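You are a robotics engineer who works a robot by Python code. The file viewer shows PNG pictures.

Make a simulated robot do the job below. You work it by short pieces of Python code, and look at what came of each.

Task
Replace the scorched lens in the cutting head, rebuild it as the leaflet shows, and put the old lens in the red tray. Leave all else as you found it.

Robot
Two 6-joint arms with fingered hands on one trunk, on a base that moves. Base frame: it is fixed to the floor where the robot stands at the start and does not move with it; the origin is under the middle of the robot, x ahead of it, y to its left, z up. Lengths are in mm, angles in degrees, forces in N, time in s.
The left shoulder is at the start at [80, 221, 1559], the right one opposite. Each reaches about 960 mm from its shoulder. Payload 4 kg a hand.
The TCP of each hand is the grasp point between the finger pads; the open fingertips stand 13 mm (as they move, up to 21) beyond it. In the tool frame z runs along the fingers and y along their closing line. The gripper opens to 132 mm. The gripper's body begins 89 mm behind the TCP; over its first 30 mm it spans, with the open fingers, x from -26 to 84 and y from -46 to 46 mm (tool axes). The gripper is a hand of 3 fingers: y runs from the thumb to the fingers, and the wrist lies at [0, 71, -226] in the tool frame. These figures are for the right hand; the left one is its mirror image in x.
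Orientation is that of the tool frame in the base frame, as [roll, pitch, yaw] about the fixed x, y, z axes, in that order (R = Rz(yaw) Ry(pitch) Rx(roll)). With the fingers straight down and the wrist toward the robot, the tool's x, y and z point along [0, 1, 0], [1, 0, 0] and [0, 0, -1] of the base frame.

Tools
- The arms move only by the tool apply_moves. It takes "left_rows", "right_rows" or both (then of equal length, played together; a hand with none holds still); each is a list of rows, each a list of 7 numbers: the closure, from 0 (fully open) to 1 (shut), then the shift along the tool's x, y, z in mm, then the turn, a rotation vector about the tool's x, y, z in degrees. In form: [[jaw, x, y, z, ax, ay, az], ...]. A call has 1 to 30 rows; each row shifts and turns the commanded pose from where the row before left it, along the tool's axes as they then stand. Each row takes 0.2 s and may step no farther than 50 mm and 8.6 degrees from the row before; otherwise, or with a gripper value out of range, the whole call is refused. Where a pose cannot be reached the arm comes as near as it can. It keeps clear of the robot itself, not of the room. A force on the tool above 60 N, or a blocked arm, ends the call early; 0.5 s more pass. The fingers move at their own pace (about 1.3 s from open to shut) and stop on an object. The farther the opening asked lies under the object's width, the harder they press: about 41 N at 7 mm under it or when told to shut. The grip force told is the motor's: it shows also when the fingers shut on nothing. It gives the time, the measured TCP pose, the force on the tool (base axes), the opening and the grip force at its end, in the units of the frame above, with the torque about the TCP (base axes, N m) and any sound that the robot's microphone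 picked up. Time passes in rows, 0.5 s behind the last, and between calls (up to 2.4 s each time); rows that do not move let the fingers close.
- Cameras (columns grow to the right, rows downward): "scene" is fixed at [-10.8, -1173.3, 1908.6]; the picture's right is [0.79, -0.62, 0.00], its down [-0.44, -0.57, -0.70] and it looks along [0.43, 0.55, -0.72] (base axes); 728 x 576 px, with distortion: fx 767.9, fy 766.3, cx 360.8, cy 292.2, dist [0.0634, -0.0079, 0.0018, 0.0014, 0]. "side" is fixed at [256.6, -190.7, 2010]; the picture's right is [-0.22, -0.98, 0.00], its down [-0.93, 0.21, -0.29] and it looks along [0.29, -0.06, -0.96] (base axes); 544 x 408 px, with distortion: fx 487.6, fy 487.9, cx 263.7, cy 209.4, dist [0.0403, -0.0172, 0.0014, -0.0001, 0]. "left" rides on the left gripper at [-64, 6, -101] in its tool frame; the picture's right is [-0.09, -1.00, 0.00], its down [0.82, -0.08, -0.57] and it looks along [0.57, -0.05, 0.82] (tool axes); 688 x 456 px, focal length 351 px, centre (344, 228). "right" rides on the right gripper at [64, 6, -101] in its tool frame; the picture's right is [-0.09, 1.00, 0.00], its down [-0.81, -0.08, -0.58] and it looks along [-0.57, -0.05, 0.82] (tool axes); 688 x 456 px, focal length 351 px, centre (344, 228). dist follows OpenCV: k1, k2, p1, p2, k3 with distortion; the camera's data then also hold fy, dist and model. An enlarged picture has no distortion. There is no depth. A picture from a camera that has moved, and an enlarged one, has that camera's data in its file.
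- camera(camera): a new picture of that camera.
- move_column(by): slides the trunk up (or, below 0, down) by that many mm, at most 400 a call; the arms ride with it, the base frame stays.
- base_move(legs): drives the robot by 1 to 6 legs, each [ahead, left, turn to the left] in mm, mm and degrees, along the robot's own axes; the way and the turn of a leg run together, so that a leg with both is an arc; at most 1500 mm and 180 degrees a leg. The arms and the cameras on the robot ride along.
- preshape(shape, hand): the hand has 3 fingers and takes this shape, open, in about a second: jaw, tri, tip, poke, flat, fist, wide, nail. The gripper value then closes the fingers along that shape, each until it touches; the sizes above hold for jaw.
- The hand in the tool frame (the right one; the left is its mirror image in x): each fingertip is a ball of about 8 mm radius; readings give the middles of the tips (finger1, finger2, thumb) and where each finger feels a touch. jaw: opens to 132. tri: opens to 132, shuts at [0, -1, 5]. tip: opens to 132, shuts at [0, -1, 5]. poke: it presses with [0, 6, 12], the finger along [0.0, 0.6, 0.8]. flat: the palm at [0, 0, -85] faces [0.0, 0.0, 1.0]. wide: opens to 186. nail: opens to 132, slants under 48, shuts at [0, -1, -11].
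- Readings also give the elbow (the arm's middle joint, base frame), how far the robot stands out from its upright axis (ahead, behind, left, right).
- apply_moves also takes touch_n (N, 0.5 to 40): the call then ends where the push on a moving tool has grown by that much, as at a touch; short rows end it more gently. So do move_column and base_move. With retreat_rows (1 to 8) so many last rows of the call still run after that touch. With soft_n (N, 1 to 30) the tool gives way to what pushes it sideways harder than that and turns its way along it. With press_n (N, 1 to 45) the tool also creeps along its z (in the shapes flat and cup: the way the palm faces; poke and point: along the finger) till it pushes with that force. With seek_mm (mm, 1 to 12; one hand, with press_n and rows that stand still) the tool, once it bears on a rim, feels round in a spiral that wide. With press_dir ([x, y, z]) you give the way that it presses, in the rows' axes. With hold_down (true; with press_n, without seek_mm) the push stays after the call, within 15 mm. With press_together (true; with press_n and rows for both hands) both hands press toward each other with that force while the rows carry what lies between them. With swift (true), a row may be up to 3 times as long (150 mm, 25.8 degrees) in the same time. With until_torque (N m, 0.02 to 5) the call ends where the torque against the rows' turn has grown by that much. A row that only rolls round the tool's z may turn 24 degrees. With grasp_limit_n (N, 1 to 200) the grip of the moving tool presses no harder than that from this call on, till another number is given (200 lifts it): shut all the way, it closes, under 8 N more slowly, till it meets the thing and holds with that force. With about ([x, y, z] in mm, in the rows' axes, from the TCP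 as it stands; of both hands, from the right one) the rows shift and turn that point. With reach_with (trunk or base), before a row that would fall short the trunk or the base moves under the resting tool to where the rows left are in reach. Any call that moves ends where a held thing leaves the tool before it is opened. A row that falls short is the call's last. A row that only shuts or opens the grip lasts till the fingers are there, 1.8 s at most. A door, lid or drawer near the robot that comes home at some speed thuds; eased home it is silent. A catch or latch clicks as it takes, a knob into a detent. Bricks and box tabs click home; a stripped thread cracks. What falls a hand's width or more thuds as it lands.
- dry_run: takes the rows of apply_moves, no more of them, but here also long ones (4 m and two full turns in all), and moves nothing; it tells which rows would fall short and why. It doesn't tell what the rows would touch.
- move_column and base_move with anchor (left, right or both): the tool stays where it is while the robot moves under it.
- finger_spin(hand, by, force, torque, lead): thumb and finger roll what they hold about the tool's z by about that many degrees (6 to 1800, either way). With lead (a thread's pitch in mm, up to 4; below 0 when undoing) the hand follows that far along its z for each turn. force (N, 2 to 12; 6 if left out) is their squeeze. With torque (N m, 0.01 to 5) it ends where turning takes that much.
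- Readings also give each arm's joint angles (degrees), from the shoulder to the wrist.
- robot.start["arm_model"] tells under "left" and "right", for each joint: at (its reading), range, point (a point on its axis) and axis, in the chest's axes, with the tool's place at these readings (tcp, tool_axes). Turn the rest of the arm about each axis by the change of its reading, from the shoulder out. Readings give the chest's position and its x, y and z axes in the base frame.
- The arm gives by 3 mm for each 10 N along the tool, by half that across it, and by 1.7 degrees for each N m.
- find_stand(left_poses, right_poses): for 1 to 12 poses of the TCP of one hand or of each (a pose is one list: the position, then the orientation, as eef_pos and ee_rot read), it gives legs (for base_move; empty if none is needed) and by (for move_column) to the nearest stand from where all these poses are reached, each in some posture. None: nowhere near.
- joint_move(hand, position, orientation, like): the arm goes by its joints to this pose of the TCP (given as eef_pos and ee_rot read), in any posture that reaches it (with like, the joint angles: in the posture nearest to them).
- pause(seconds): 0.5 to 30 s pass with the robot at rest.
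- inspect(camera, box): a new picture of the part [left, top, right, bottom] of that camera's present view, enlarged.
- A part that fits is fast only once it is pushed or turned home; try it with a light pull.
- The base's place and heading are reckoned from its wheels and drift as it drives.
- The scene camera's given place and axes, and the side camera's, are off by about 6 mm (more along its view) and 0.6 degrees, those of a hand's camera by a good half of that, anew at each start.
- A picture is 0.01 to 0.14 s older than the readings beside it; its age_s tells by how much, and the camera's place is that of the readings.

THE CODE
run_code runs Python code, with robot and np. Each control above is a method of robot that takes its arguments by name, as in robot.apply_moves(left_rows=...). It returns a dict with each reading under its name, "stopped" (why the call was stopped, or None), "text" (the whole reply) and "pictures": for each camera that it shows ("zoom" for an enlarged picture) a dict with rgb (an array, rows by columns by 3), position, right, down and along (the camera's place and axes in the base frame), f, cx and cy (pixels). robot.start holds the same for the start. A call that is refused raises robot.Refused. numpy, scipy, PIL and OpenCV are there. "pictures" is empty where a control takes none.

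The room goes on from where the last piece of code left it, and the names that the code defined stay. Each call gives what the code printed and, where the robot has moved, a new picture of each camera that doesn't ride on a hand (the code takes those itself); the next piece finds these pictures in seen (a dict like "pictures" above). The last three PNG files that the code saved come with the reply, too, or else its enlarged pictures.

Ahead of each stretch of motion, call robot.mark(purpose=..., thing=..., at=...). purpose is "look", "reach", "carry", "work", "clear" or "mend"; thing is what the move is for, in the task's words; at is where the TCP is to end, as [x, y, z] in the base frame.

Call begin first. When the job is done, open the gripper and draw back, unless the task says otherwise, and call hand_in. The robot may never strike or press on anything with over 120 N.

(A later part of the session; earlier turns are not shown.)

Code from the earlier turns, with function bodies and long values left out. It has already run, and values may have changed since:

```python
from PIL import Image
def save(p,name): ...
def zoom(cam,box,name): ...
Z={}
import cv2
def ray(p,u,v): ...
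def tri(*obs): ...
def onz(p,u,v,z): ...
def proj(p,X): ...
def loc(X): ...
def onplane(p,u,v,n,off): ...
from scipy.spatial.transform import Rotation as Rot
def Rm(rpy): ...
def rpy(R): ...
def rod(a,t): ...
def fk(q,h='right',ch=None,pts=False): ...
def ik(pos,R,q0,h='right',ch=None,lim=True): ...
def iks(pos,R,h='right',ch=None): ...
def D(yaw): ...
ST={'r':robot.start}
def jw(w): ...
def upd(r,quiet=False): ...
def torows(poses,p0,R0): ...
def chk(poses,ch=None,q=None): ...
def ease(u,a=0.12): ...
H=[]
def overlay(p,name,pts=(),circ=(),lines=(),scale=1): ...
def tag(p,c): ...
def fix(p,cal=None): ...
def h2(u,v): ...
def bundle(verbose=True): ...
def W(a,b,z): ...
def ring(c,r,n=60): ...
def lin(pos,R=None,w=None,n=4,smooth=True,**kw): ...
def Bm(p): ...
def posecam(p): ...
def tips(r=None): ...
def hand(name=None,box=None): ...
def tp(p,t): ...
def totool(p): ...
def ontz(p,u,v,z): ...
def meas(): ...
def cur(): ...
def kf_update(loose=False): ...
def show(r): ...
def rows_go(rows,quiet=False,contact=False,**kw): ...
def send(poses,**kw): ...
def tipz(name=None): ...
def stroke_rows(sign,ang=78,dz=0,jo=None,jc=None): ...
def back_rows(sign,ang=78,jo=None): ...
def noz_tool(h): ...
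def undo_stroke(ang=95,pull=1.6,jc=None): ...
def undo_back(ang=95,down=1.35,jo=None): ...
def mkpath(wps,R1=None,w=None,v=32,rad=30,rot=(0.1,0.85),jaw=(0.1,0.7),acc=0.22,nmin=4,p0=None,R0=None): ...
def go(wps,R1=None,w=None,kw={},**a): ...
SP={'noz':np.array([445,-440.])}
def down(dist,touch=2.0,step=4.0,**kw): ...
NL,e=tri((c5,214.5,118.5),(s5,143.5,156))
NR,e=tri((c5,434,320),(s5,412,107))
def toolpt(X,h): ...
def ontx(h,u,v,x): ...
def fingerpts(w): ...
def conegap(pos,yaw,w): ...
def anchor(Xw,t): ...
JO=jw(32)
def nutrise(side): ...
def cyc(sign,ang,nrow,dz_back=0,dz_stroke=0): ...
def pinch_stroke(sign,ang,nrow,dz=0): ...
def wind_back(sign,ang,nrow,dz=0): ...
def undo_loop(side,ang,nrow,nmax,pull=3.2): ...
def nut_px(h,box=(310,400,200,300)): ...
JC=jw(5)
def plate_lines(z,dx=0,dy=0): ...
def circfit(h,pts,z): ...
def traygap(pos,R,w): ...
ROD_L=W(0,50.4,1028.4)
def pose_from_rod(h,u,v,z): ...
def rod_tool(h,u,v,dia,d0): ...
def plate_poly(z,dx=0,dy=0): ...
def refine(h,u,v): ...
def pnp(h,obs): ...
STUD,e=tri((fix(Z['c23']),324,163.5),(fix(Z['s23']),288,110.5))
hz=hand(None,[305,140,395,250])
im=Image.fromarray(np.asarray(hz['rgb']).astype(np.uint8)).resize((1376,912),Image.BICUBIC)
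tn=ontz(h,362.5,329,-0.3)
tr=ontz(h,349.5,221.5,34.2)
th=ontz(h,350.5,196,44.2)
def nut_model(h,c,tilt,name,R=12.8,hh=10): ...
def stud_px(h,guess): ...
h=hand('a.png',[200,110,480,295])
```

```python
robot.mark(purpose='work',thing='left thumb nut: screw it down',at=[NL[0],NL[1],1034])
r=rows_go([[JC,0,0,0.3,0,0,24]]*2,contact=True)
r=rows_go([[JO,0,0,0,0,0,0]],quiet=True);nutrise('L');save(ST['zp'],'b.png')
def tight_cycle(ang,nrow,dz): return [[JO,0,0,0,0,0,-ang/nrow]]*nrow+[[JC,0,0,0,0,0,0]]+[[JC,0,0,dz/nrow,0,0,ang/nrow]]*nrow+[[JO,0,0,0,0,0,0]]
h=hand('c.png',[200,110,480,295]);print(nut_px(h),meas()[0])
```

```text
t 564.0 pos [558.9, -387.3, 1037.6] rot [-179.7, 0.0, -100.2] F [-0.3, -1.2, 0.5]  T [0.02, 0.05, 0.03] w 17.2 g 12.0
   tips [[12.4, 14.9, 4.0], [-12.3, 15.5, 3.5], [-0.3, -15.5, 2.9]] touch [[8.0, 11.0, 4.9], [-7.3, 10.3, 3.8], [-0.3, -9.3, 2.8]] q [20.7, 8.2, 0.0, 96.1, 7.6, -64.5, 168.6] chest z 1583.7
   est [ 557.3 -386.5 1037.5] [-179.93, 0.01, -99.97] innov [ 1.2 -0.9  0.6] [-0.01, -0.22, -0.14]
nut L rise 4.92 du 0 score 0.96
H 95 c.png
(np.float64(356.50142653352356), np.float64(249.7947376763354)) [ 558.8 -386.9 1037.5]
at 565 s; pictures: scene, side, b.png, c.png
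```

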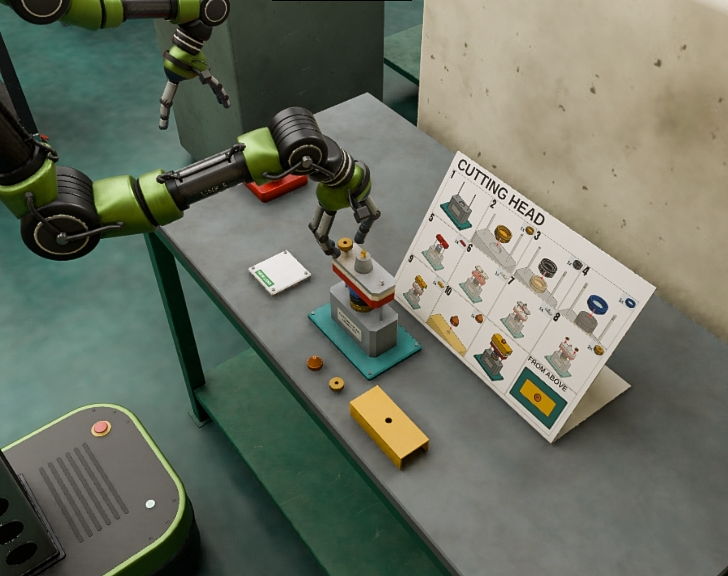

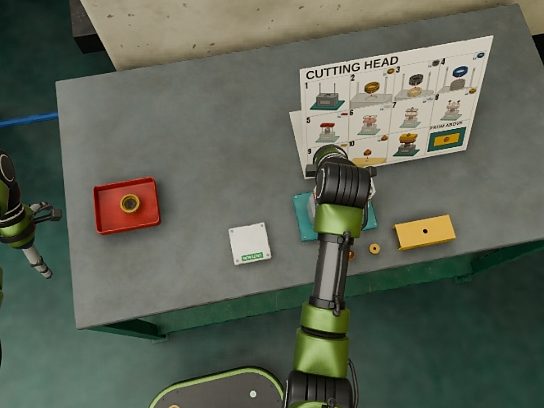

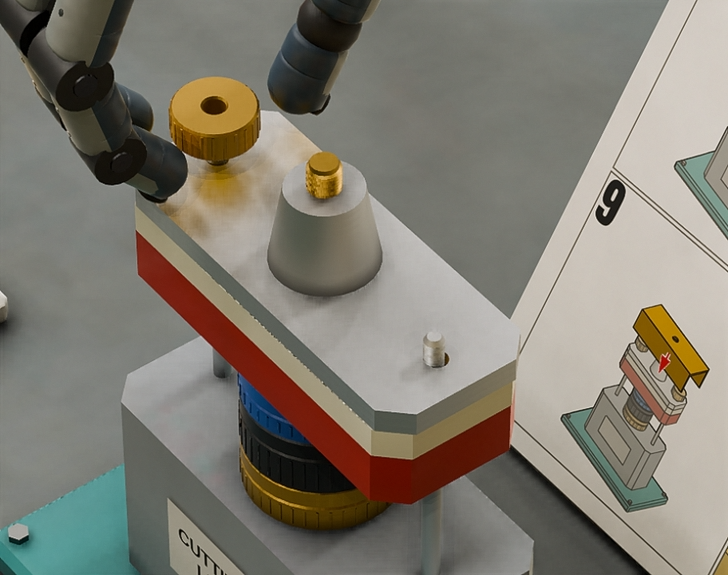

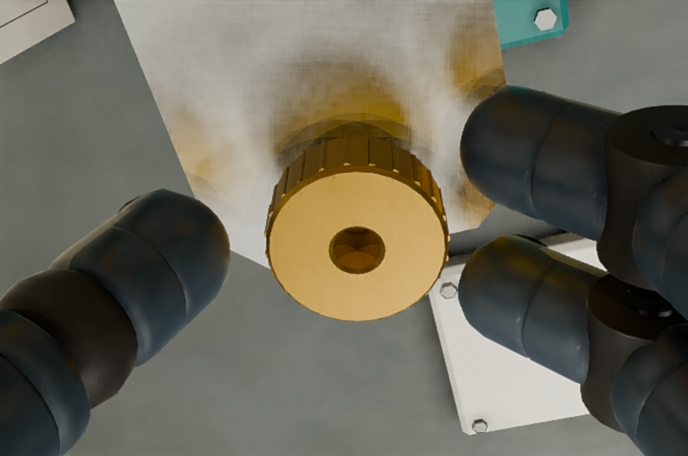

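```python
def tight_cycle(ang,nrow,dz,push=0.0): return [[JO,0,0,-push/nrow,0,0,-ang/nrow]]*nrow+[[JC,0,0,0,0,0,0]]+[[JC,0,0,(dz+push)/nrow,0,0,ang/nrow]]*nrow+[[JO,0,0,0,0,0,0]]
r=rows_go(tight_cycle(48,2,0.13,0.8)*3,grasp_limit_n=12);rise=nutrise('L')
h=hand('c.png',[200,110,480,295]);print(nut_px(h),meas()[0])
```

```text
t 574.4 pos [558.9, -387.4, 1036.8] rot [-179.7, 0.0, -99.9] F [-0.1, -0.2, 0.8]  T [-0.01, 0.02, 0.01] w 31.1 g 0.2
   tips [[12.6, 24.4, 4.7], [-11.7, 24.0, 5.3], [0.4, -24.9, 3.7]] touch None q [20.7, 8.3, 0.0, 95.8, 7.8, -64.3, 168.3] chest z 1583.7
   est [ 558.  -386.7 1037.2] [-179.85, 0.01, -99.98] innov [ 0.7 -0.4  0.2] [0.02, -0.18, 0.15]
nut L rise 4.56 du 0 score 0.95
H 96 c.png
(np.float64(363.3562431113211), np.float64(253.31254920484963)) [ 558.6 -387.  1037.3]
at 574 s; pictures: scene, side, c.png
```

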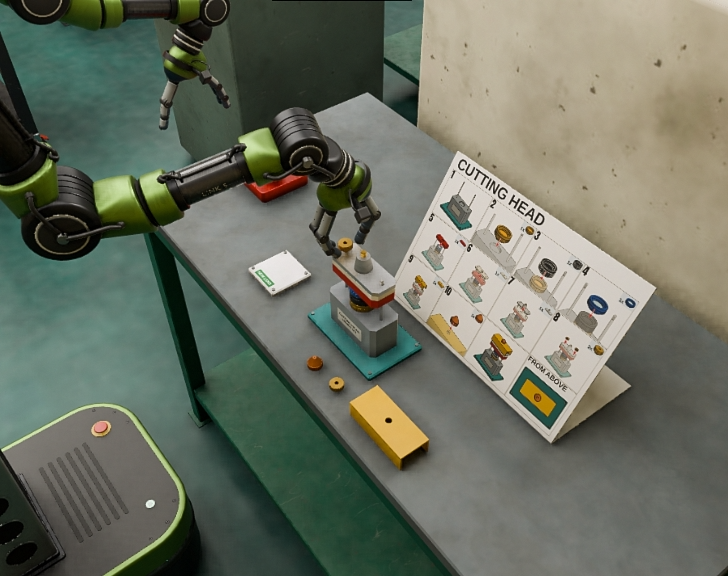

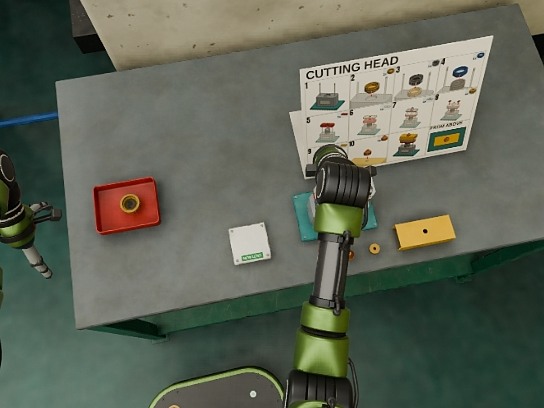

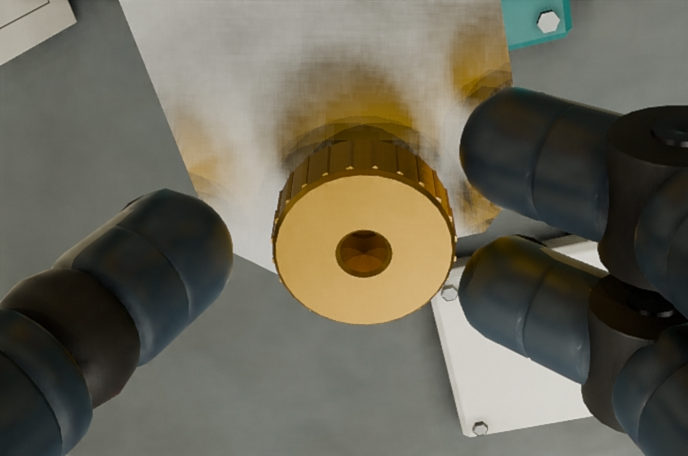

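```python
def run_down(side,ang,nrow,stop_at):
    per=ang/360*0.96;rise=nutrise(side);nmax=30//(2*nrow+2)
    while rise>stop_at+per*0.9:
        n=int(min(nmax,np.floor((rise-stop_at)/per+0.1)))
        zerr=meas()[0][2]-(1034.4+rise-1.0)   # hand above where it should be
        dz=per+float(np.clip(0.5*zerr,-0.7,0.7))/n
        r=rows_go(tight_cycle(ang,nrow,dz)*n,grasp_limit_n=12,quiet=True)
        new=nutrise(side);print('   ',r['right_wrist_force'],r.get('right_touch'),meas()[0],r['stopped'])
        if r['stopped'] or rise-new<0.5*per*n: return new
        rise=new
    return rise
rise=run_down('L',48,2,0.12)
h=hand('c.png',[200,110,480,295]);print(nut_px(h),meas()[0]);save(ST['zp'],'b.png')
```

```text
nut L rise 4.56 du 0 score 0.95
nut L rise 3.93 du 0 score 0.95
    [-0.4, -0.9, -0.3] None [ 557.6 -386.7 1037. ] None
nut L rise 3.33 du 0 score 0.95
    [-0.1, 0.7, -0.9] None [ 558.5 -385.6 1035.9] None
nut L rise 2.66 du 0 score 0.96
    [0.2, 0.6, 0.6] None [ 558.2 -387.2 1036.5] None
nut L rise 2.03 du 0 score 0.96
    [0.2, 0.0, 0.4] None [ 558.9 -387.1 1037.1] None
nut L rise 1.43 du 0 score 0.95
    [0.9, 0.3, 0.4] None [ 557.6 -387.  1034.8] None
nut L rise 0.78 du 0 score 0.96
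    [-0.2, -0.5, -0.2] None [ 557.8 -387.2 1034.1] None
nut L rise 0.13 du 0 score 0.96
    [0.4, 0.7, -0.2] None [ 557.6 -387.3 1033.3] None
H 97 c.png
(np.float64(356.977118711632), np.float64(253.51231762736188)) [ 557.6 -387.3 1033.3]
at 677 s; pictures: scene, side, c.png, b.png
```

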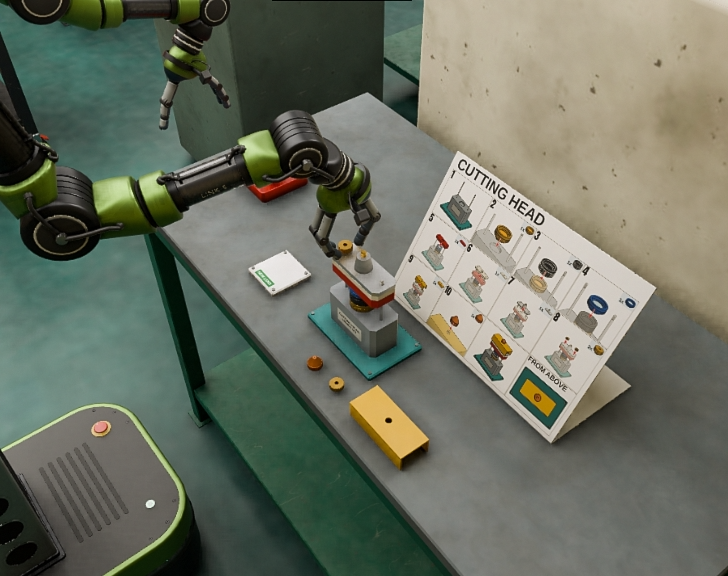

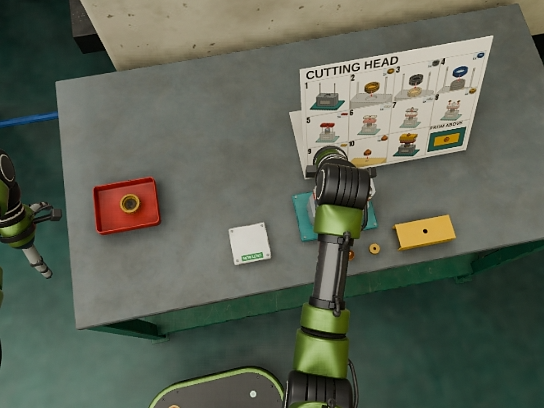

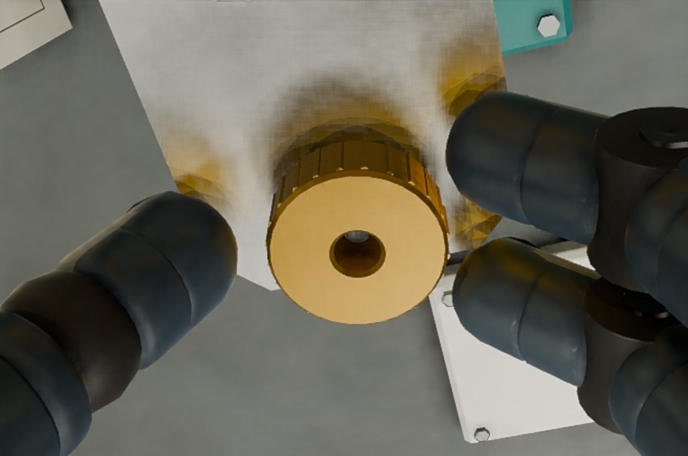

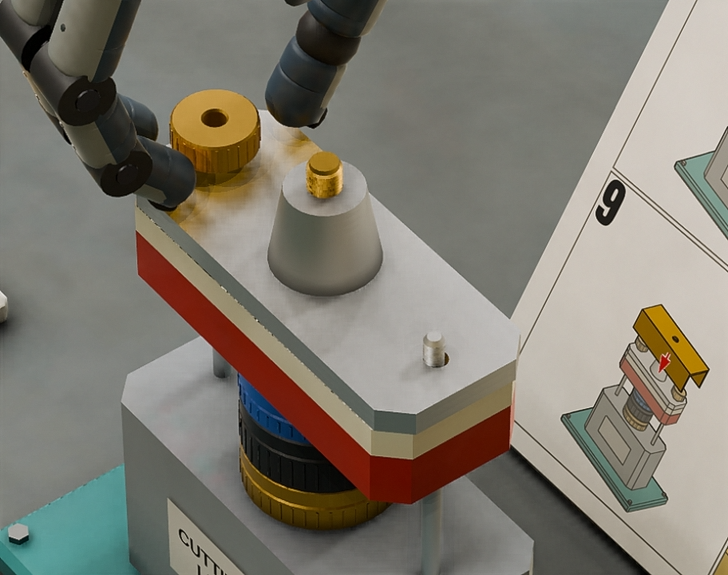

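```python
J0=jw(0)
r=rows_go([[JO,0,0,0,0,0,-24]]*2+[[J0,0,0,0,0,0,0]]*2,grasp_limit_n=38,contact=True)
r=rows_go([[J0,0,0,0.01,0,0,4]]*12,until_torque=0.3,contact=True)
Z['c25']=tag(zoom('scene',[325,225,415,320],'b.png'),'scene')
h=hand('c.png',[200,110,480,295])
```

```text
t 679.3 pos [558.7, -386.4, 1032.5] rot [-180.0, 0.0, -52.2] F [2.2, 2.2, 0.2] [1.36, 1.48, -0.09] T [-0.03, 0.11, 0.03] w 14.5 g 38.0
   tips [[12.4, 13.9, 5.1], [-11.9, 13.7, 5.2], [0.0, -15.3, 3.3]] touch [[7.3, 9.7, 5.0], [-8.1, 10.9, 5.3], [-0.5, -9.5, 2.8]] q [26.4, 13.5, 0.0, 88.2, 35.7, -83.1, 117.3] chest z 1583.3
   est [ 558.  -386.9 1033.2] [-179.88, -0.15, -52.05] innov [ 0.3  0.9 -0.8] [0.01, 0.2, -0.13]
t 682.3 pos [558.3, -387.6, 1031.6] rot [-179.9, -0.2, -100.2] F [1.1, -3.2, -0.4]  T [0.03, 0.12, 0.05] w 14.5 g 37.7
   tips [[12.4, 13.9, 5.1], [-11.9, 13.7, 5.2], [0.2, -13.3, 2.5]] touch [[7.9, 9.2, 5.3], [-8.0, 11.0, 4.8], [-0.3, -9.4, 3.2]] q [20.7, 8.2, 0.0, 95.1, 7.4, -63.7, 168.6] chest z 1582.7
   est [ 558.  -386.9 1033.1] [-179.81, -0.01, -100.05] innov [ 0.3 -1.2 -0.8] [-0.12, 0.11, -0.17]
H 98 c.png
at 682 s; pictures: scene, side, b.png, c.png
```

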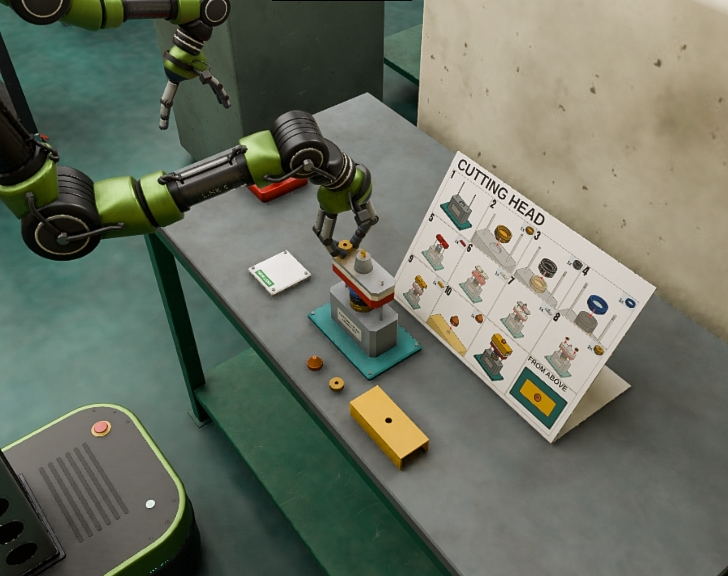

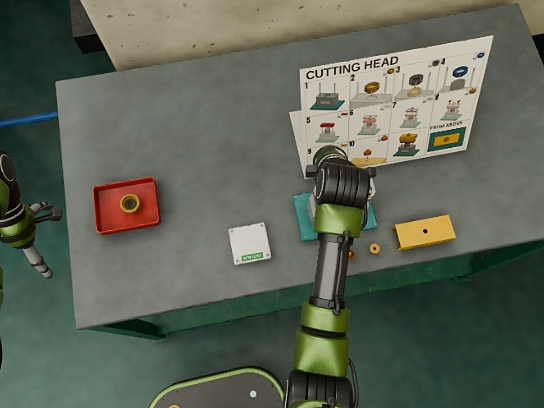

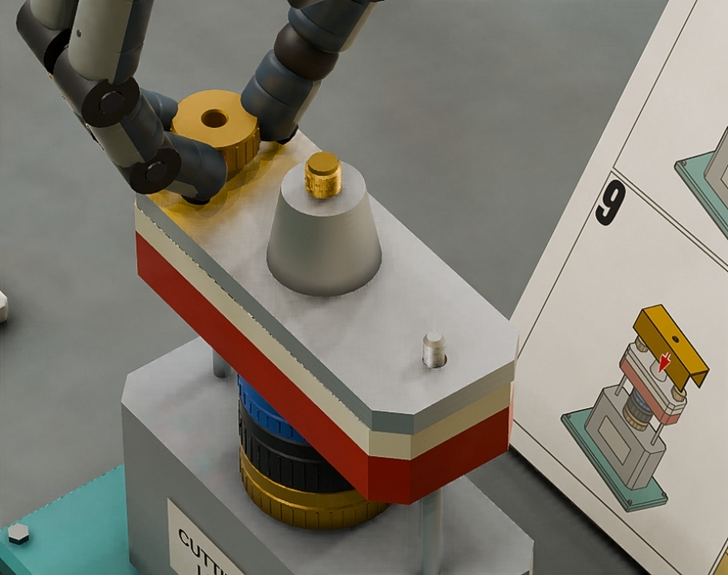

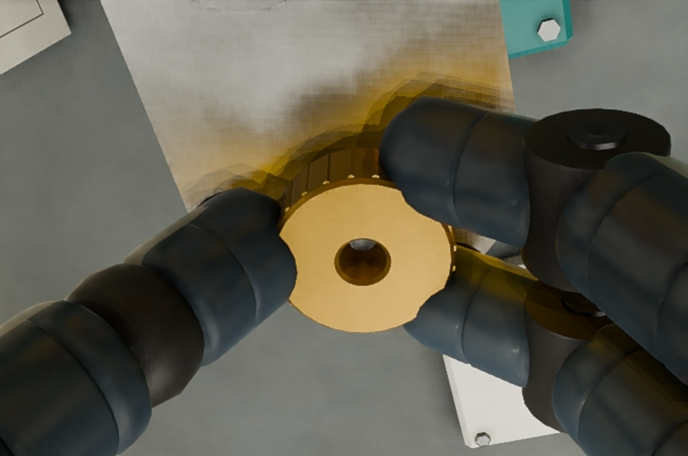

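```python
def plate_h():
    "height change of the grey plate's right end against the first picture"
    p=ST['zp'];a=np.asarray(Z['c6']['rgb']).astype(np.float32);b=np.asarray(p['rgb']).astype(np.float32)
    T_=a[400:470,360:440];Sx=b[385:485,345:455];m=cv2.matchTemplate(Sx,T_,cv2.TM_CCOEFF_NORMED);v,u=np.unravel_index(np.argmax(m),m.shape)
    print('plate right end px shift',u-15,v-15,round(float(m.max()),2))
r=rows_go([[JO,0,0,0,0,0,0]],quiet=True);nutrise('L');plate_h()
r=rows_go([[JO,0,0,0,0,0,-24]]*2+[[J0,0,0,0,0,0,0]]*2,grasp_limit_n=38,contact=True,quiet=True)
r=rows_go([[J0,0,0,0.01,0,0,4]]*12,until_torque=0.3,contact=True)
Z['c25']=tag(zoom('scene',[325,225,415,320],'b.png'),'scene');ST['zp']=Z['c25'];plate_h()
h=hand('c.png',[200,110,480,295])
```

```text
nut L rise 0.01 du 0 score 0.97
plate right end px shift 0 -1 0.95
t 689.0 pos [559.3, -388.7, 1032.2] rot [179.9, 0.3, -100.0] F [0.7, -3.7, -0.5]  T [0.02, 0.08, 0.05] w 16.6 g 38.3
   tips [[12.1, 13.3, 3.0], [-11.8, 15.3, 4.1], [-0.7, -15.4, 1.9]] touch [[8.0, 9.2, 5.1], [-7.5, 11.2, 5.1], [-0.5, -9.7, 2.4]] q [20.8, 8.3, 0.0, 95.1, 7.8, -64.1, 168.4] chest z 1582.3
   est [ 558.1 -386.9 1032.9] [-179.8, -0.03, -100.09] innov [ 0.7 -2.4 -1.4] [0.3, 0.25, 0.11]
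plate right end px shift 0 -1 0.96
H 99 c.png
at 689 s; pictures: scene, side, b.png, c.png
```

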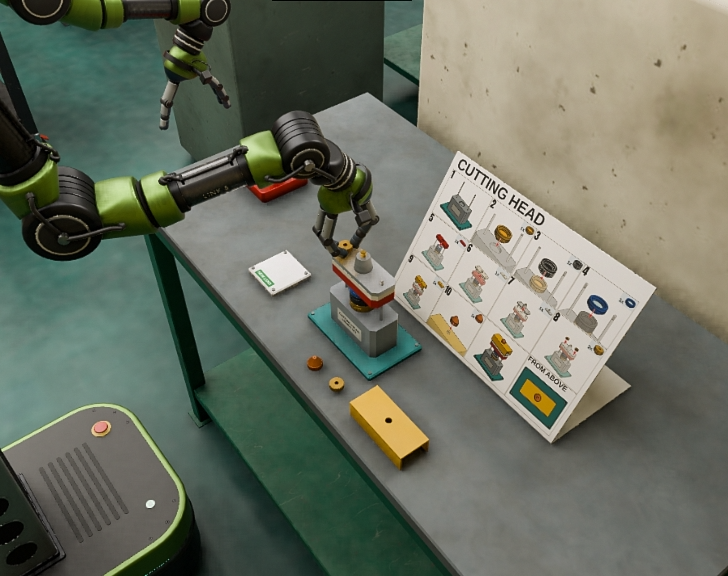

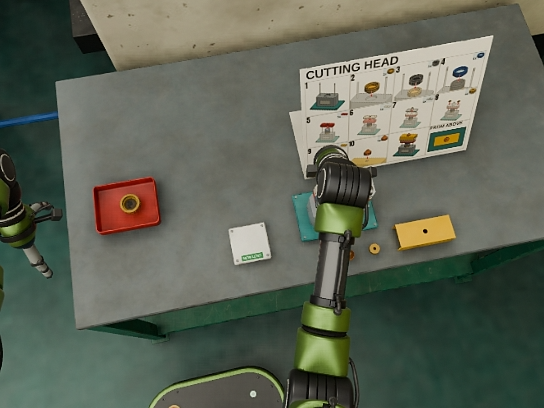

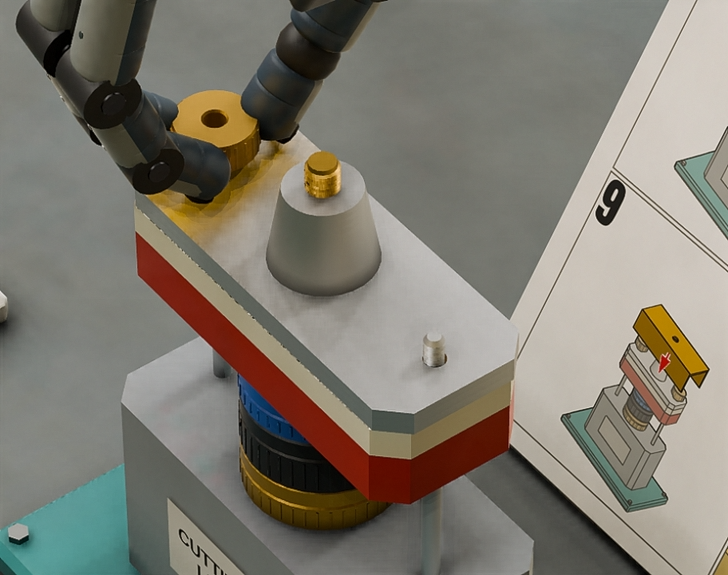

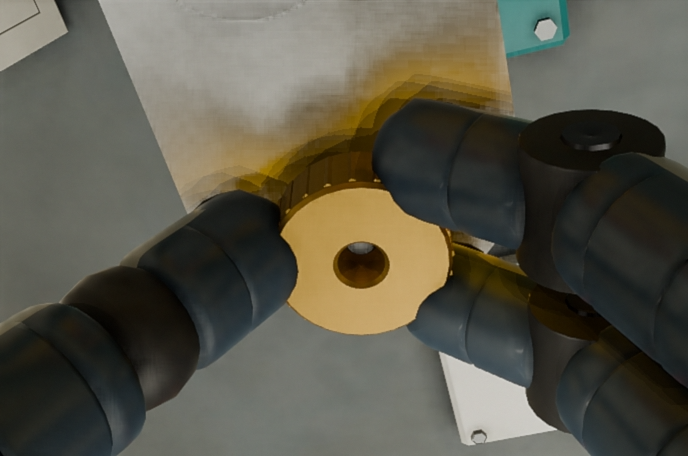

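```python
r=rows_go([[jw(36),0,0,0,0,0,0]],quiet=True);nutrise('L');plate_h()
robot.mark(purpose='reach',thing='right thumb nut',at=[445,-505,866])
p0,_=cur();pt,Rt=SP['R_pose'];print(pt)
r=go([[p0[0],p0[1],1085],[470,-450,1085],[pt[0],pt[1],1000],[pt[0],pt[1],886]],D(-70),w=38,rad=[20,40,50],rot=(0.15,0.7),v=36,acc=0.28)
h=hand('a.png',[200,110,480,295])
Z['c26']=tag(zoom('scene',[325,225,415,320],'b.png'),'scene')
```

```text
nut L rise -0.1 du 0 score 0.96
plate right end px shift 0 -2 0.95
[ 445.  -505.3  868.7]
t 693.7 pos [444.6, -505.3, 886.1] rot [180.0, 0.0, -70.2] F [0.6, 0.4, 0.3]  T [0.02, 0.03, 0.02] w 38.1 g 0.1
   tips [[12.4, 27.3, 5.0], [-11.4, 26.8, 5.5], [0.4, -26.5, 4.0]] touch None q [46.2, 9.4, 0.0, 69.0, 40.1, -65.7, 101.2] chest z 1582.1
   est [ 444.5 -505.4  886. ] [179.98, -0.0, -70.07] innov [-1.2 -0.2 -0.1] [-0.03, 0.04, -0.24]
H 100 a.png
at 694 s; pictures: scene, side, a.png, b.png
```

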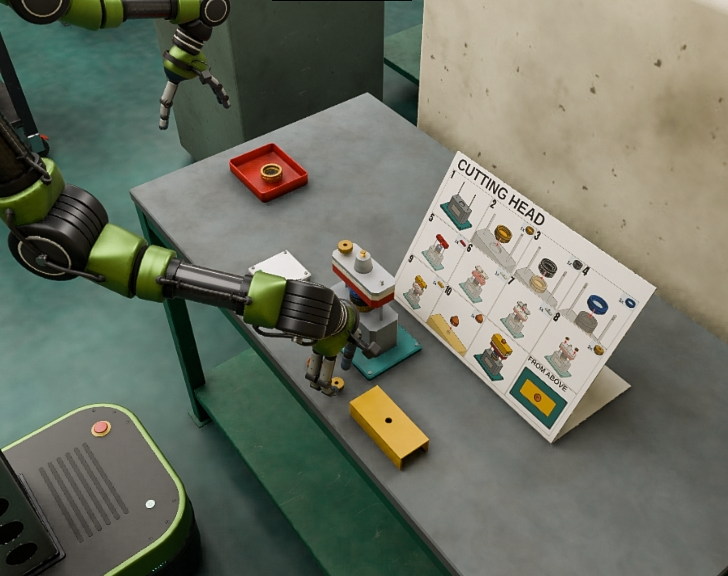

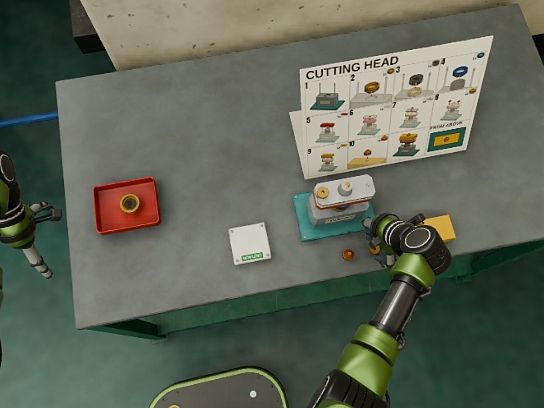

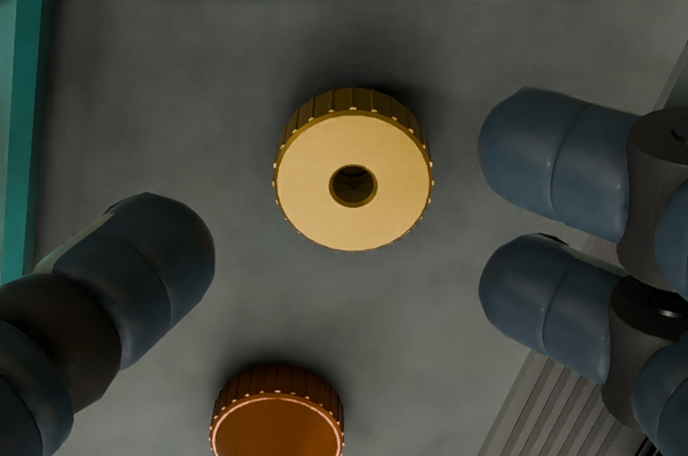

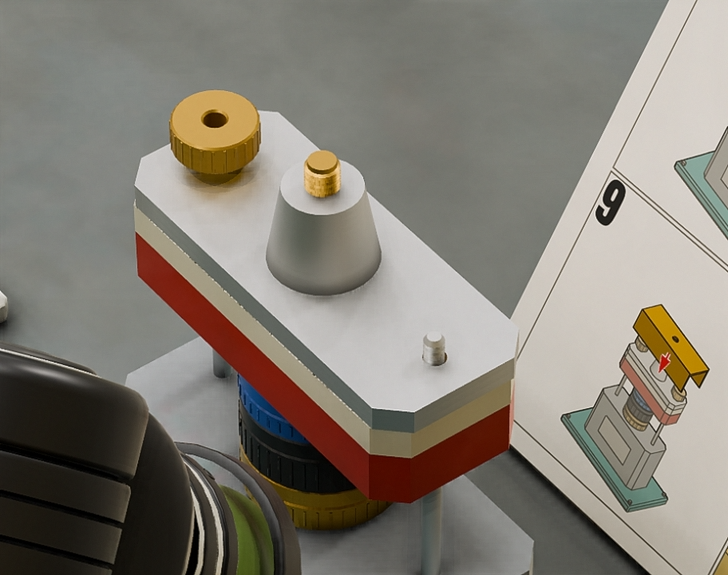

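```python
t=ontz(H[100],353.5,186,19.3);print(t)
p0,R0=cur()
tgt=p0+R0@np.array([0.7*(t[0]-0.0),0.7*(t[1]-1.2),0]);tgt[2]=866.0
r=lin(tgt,D(-70),w=33,n=4,quiet=True)
r=rows_go([[JC,0,0,0,0,0,0]]*2,grasp_limit_n=12,contact=True)
h=hand('b.png',[200,110,480,295]);print(nut_px(h))
robot.mark(purpose='carry',thing='right thumb nut: onto the right rod',at=[NR[0],NR[1],1039])
p0,_=cur()
if 14<r['right_gripper_width']<24:
    r=go([[p0[0],p0[1],1082],[NR[0]+0.6,NR[1]+0.8,1084],[NR[0]+0.6,NR[1]+0.8,1065]],D(-35),rad=[55,14],rot=(0.3,0.85),v=28,acc=0.3)
    h=hand('a.png');hz=hand('c.png',[200,80,480,265])
```

```text
[ 0.1  0.7 19.3]
t 696.3 pos [443.6, -504.6, 863.9] rot [180.0, 0.0, -70.2] F [0.4, -0.8, 0.5] [0.07, 0.14, -0.34] T [0.0, 0.02, -0.03] w 17.2 g 11.6
   tips [[12.0, 14.2, 5.2], [-11.8, 14.5, 5.5], [-0.4, -16.4, 3.1]] touch [[8.2, 11.0, 5.1], [-6.9, 11.1, 4.8], [0.2, -9.5, 3.5]] q [46.1, 10.7, 0.0, 63.7, 41.4, -62.5, 98.3] chest z 1582.1
   est [ 444.5 -505.2  865.8] [179.99, -0.02, -70.06] innov [-0.6  0.1 -0.6] [-0.01, 0.03, -0.17]
H 101 b.png
(np.float64(361.1025762231151), np.float64(255.56676908532262))
t 701.0 pos [555.7, -485.8, 1064.8] rot [180.0, 0.1, -34.9] F [-0.4, 0.3, -0.6]  T [0.03, -0.02, -0.05] w 15.8 g 12.6
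   tips [[12.0, 14.2, 5.2], [-11.8, 14.5, 5.5], [-0.4, -16.4, 3.1]] touch [[7.9, 10.0, 5.4], [-7.3, 10.8, 5.3], [1.0, -9.6, 4.3]] q [36.7, 25.5, 0.0, 76.2, 40.7, -99.9, 96.2] chest z 1582.4
   est [ 555.2 -486.8 1065.4] [179.97, 0.01, -34.99] innov [0.7 0.6 1. ] [-0.05, 0.09, 0.02]
H 102 a.png
H 103 c.png
at 701 s; pictures: scene, side, b.png, a.png, c.png
```

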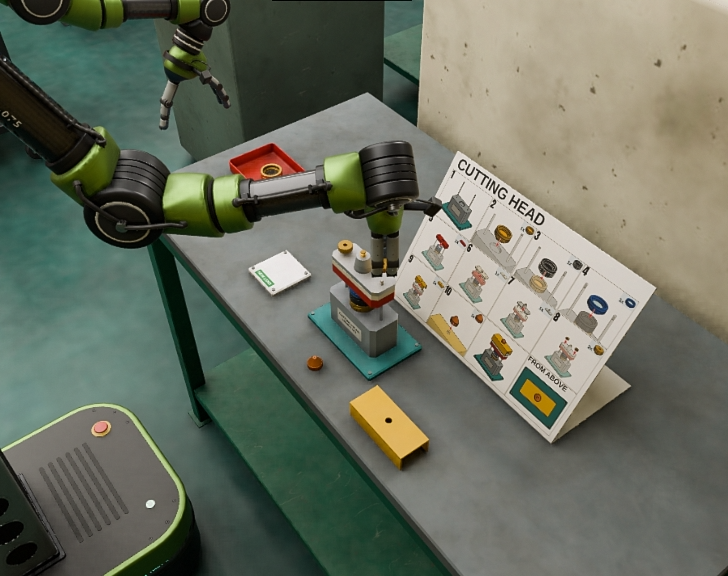

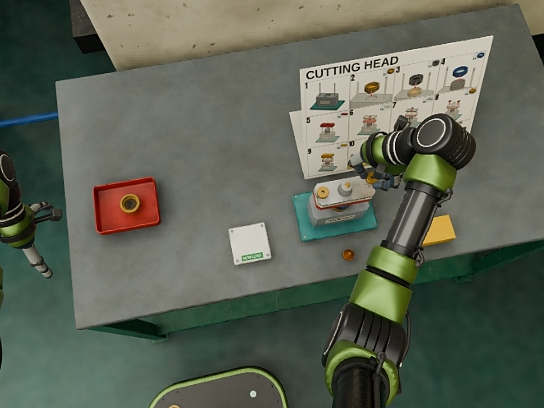

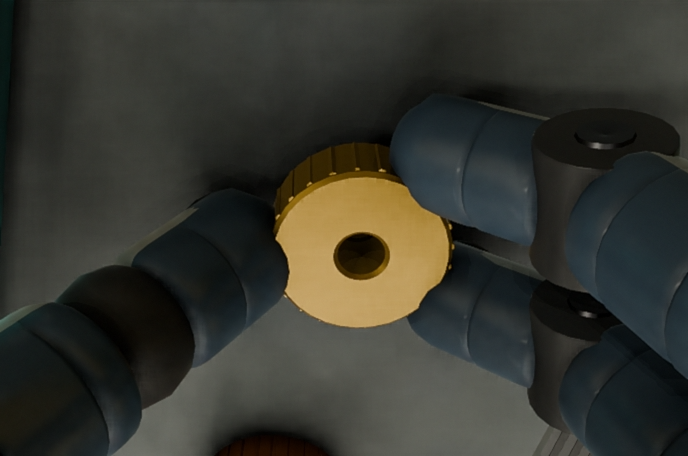

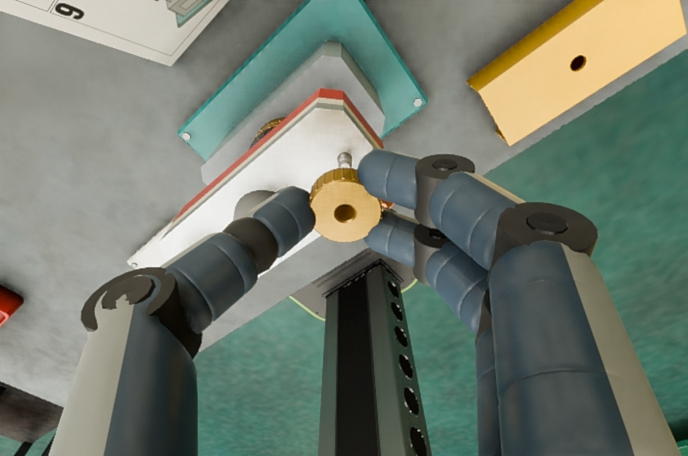

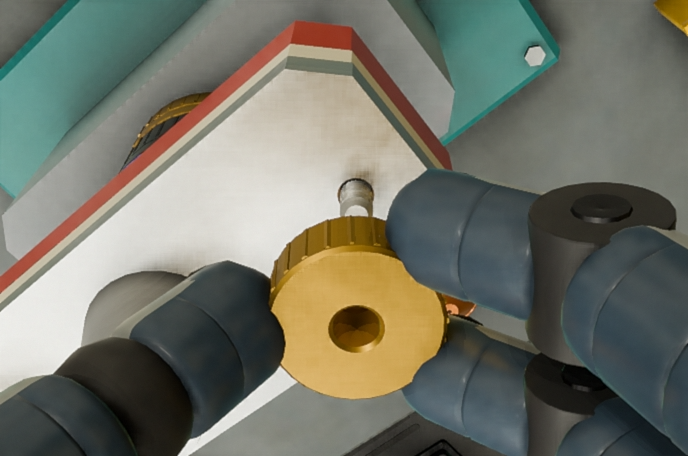

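```python
h=H[103];zc=1065.3
tn=ontz(h,357,328.5,-0.3);tr=ontz(h,356,217,zc-1028.4);th=ontz(h,356,194,zc-1018.7);print(tn,tr,th)
d=tr-tn
cA=ontz(h,288,69,zc-1018.7);cB=ontz(h,352,75,zc-1018.7)
r=rows_go([[JC,0.42*d[0],0.42*d[1],4,0,0,0],[JC,0.42*d[0],0.42*d[1],7,0,0,0],[JC,0,0,5,0,0,0],[JC,0,0,2.5,0,0,0]])
hz=hand('a.png',[200,80,480,265]);dz=-18.5
overlay(totool(hz),'a.png',pts=[cA-[d[0],d[1],-dz],cB-[d[0],d[1],-dz]],scale=2)
```

```text
[-0.2  1.1 -0.3] [-0.9  1.1 36.9] [-0.8  1.1 46.6]
t 702.2 pos [555.8, -486.3, 1046.8] rot [180.0, 0.1, -34.9] F [0.3, 0.5, 0.3]  T [0.0, -0.01, 0.01] w 15.8 g 12.3
   tips [[12.0, 14.2, 5.2], [-11.8, 14.5, 5.5], [-0.4, -16.4, 3.1]] touch [[8.1, 9.7, 4.5], [-6.6, 11.3, 4.5], [0.0, -10.5, 4.2]] q [36.8, 25.1, 0.0, 73.9, 40.5, -97.8, 94.4] chest z 1582.4
   est [ 554.7 -486.4 1046.8] [179.96, 0.03, -34.98] innov [-0.3  0.3 -0.3] [0.02, 0.07, 0.03]
H 104 a.png
at 702 s; pictures: scene, side, a.png
```

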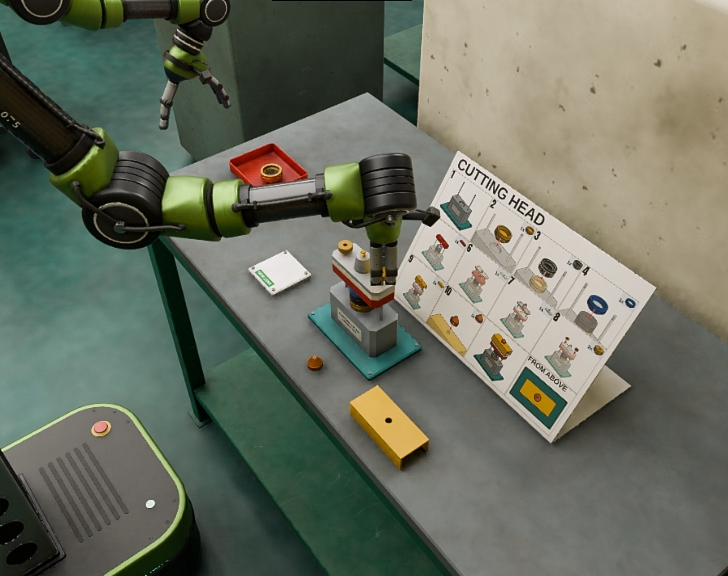

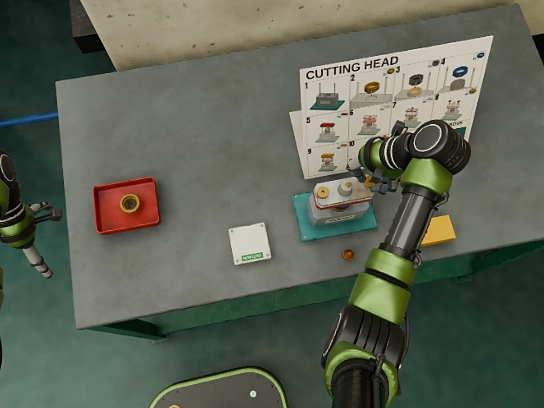

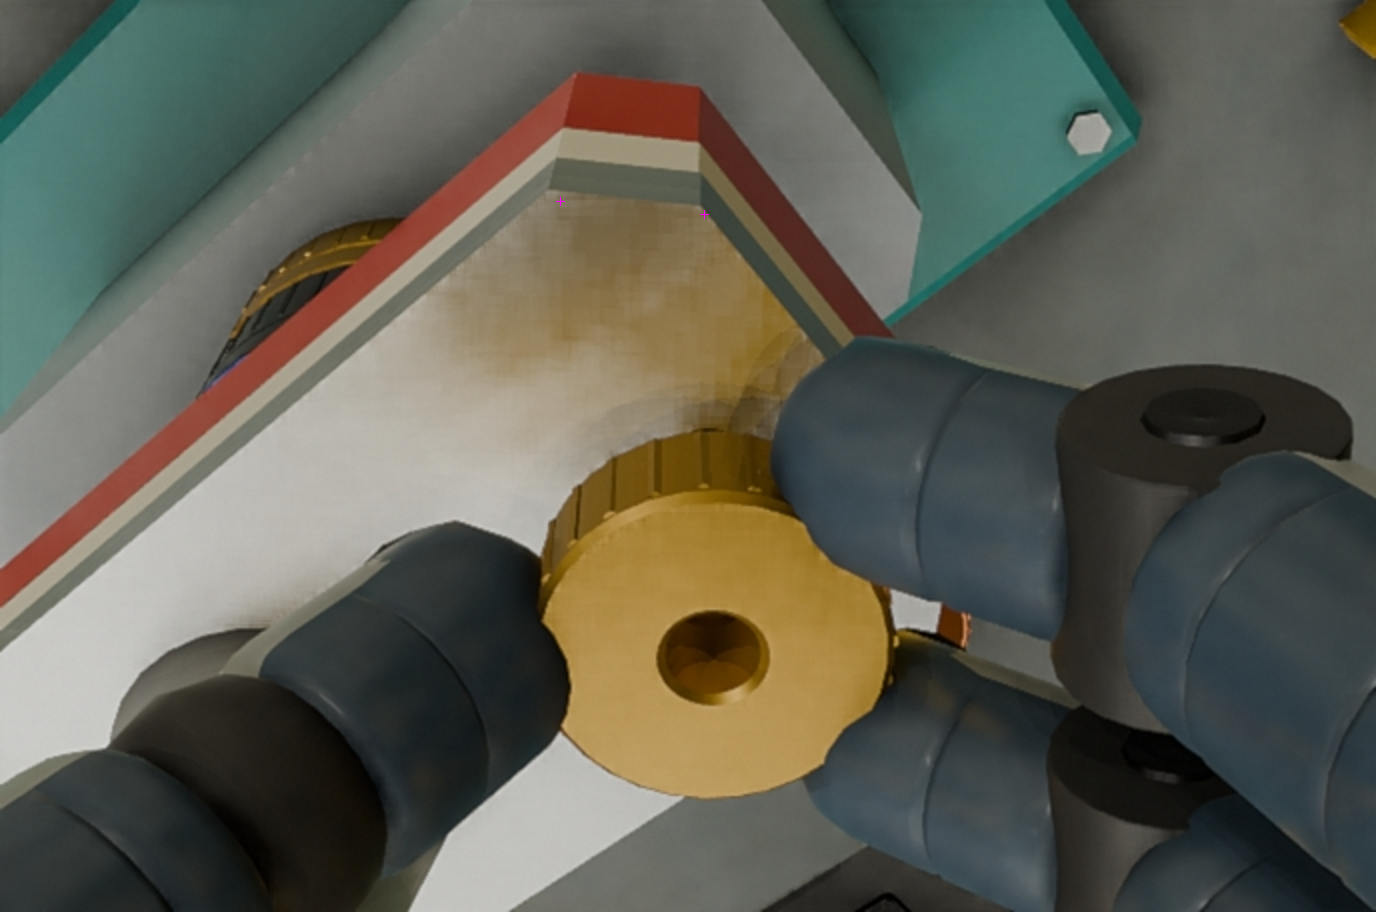

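```python
r=rows_go([[JC,0.45,-0.4,1.5,0,0,0]]+[[JC,0,0,1.5,0,0,0]]*7,touch_n=3)
m=meas()[0];print(m)
h=hand('a.png',[200,110,480,295]);print(nut_px(h))
if m[2]<1041:
    robot.mark(purpose='work',thing='right thumb nut: screw it down',at=[NR[0],NR[1],1034])
    r=rows_go([[JC,0,0,0.25,0,0,24]]*3,contact=True)
    r=rows_go([[JO,0,0,0,0,0,0]],quiet=True);nutrise('R');save(ST['zp'],'b.png')
    h=hand('c.png',[200,110,480,295]);print(nut_px(h),meas()[0])
```

```text
t 704.4 pos [555.8, -486.4, 1038.0] rot [179.9, 0.1, -35.0] F [-2.2, 0.0, 0.5]  T [0.0, 0.04, -0.01] w 15.9 g 12.4
   tips [[12.5, 14.5, 4.4], [-11.8, 14.5, 5.5], [-0.2, -15.7, 3.7]] touch [[7.7, 9.5, 5.0], [-7.2, 11.0, 5.1], [0.2, -9.6, 4.5]] q [36.7, 25.2, 0.0, 72.1, 40.3, -96.5, 93.3] chest z 1583.1
   STOP stopped in row 8 (right hand): the force on the tool changed by as much as was asked; the commanded pose now lies on the row's line, as far along as the tool got
   est [ 555.3 -486.  1037.9] [179.95, 0.03, -35.0] innov [0.1 0.7 3.1] [-0.03, 0.03, -0.06]
[ 555.4 -485.7 1037.9]
H 105 a.png
(np.float64(355.6818033854167), np.float64(256.0721028645833))
t 705.6 pos [554.8, -486.3, 1038.4] rot [-179.9, 0.1, -107.0] F [0.3, -2.3, -0.7]  T [-0.06, 0.01, 0.03] w 16.3 g 11.7
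   tips [[12.5, 14.5, 4.4], [-12.8, 14.4, 5.0], [-0.2, -15.7, 3.7]] touch [[8.5, 9.8, 5.1], [-6.4, 9.9, 3.8], [0.1, -9.2, 4.6]] q [31.2, 14.4, 0.0, 88.0, 10.3, -63.3, 164.4] chest z 1583.8
   est [ 555.3 -486.  1037.1] [179.96, -0.03, -107.0] innov [-0.  -0.7  0.8] [0.14, -0.13, -0.01]
nut R rise 4.89 du 0 score 0.96
H 106 c.png
(np.float64(352.0851113172542), np.float64(242.1311842918986)) [ 555.2 -484.9 1037.2]
at 707 s; pictures: scene, side, a.png, b.png, c.png
```

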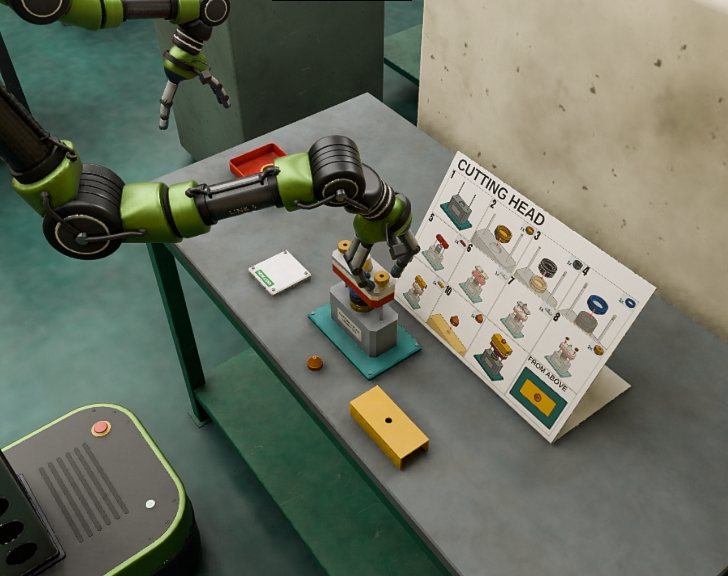

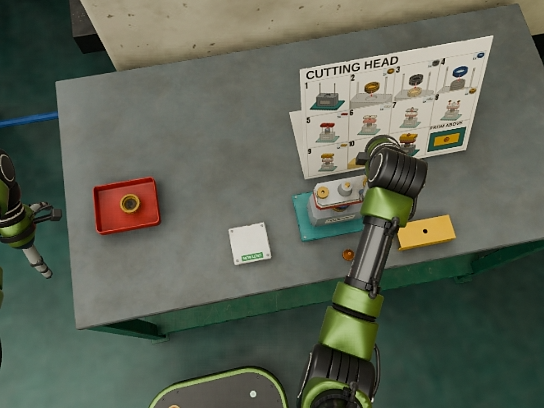

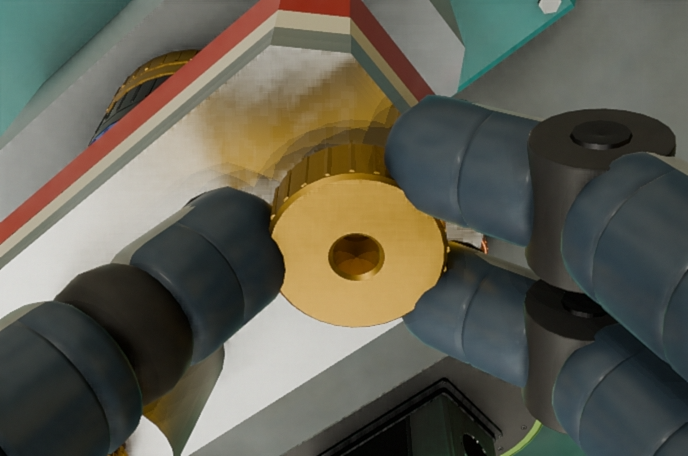

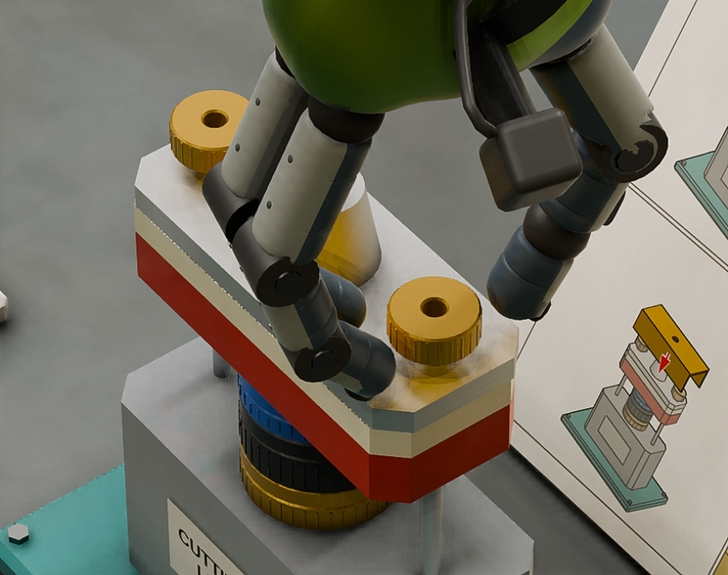

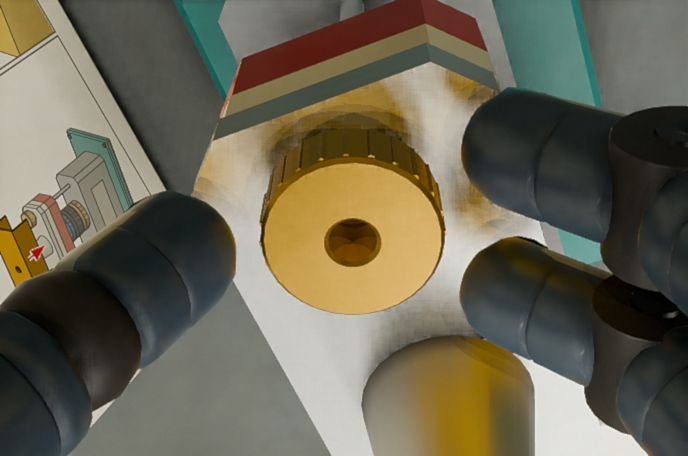

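```python
rows=tight_cycle(72,3,0.2,0.6)
rows=[[JO,1.2,0.3,0,0,0,0]]+rows+tight_cycle(72,3,0.2,0.6)
r=rows_go(rows,grasp_limit_n=12,quiet=True)
rise=run_down('R',72,3,0.4);plate_h()
h=hand('c.png',[200,110,480,295]);print(nut_px(h),meas()[0]);save(ST['zp'],'b.png')
```

```text
nut R rise 4.49 du 0 score 0.97
nut R rise 3.88 du 0 score 0.97
    [0.0, 0.4, 0.2] None [ 555.3 -486.4 1037.2] None
nut R rise 3.35 du 0 score 0.97
    [0.1, -0.2, -0.5] None [ 554.5 -486.5 1035.4] None
nut R rise 2.75 du 0 score 0.97
    [0.1, -0.6, 0.6] None [ 555.5 -486.8 1035.3] None
nut R rise 2.22 du 0 score 0.97
    [-0.2, 0.4, -0.5] None [ 555.  -488.6 1035.2] None
nut R rise 1.61 du 0 score 0.97
    [-0.3, 0.2, -0.7] None [ 554.4 -486.4 1036.2] None
nut R rise 1.07 du 0 score 0.97
    [0.1, -0.7, 0.1] None [ 554.2 -487.2 1034. ] None
nut R rise 0.48 du 0 score 0.97
    [0.7, 0.3, -0.7] None [ 554.4 -486.9 1036. ] None
plate right end px shift -2 -2 0.59
H 107 c.png
(np.float64(349.70935758767615), np.float64(247.00868567682727)) [ 554.4 -486.9 1036. ]
at 784 s; pictures: scene, side, c.png, b.png
```

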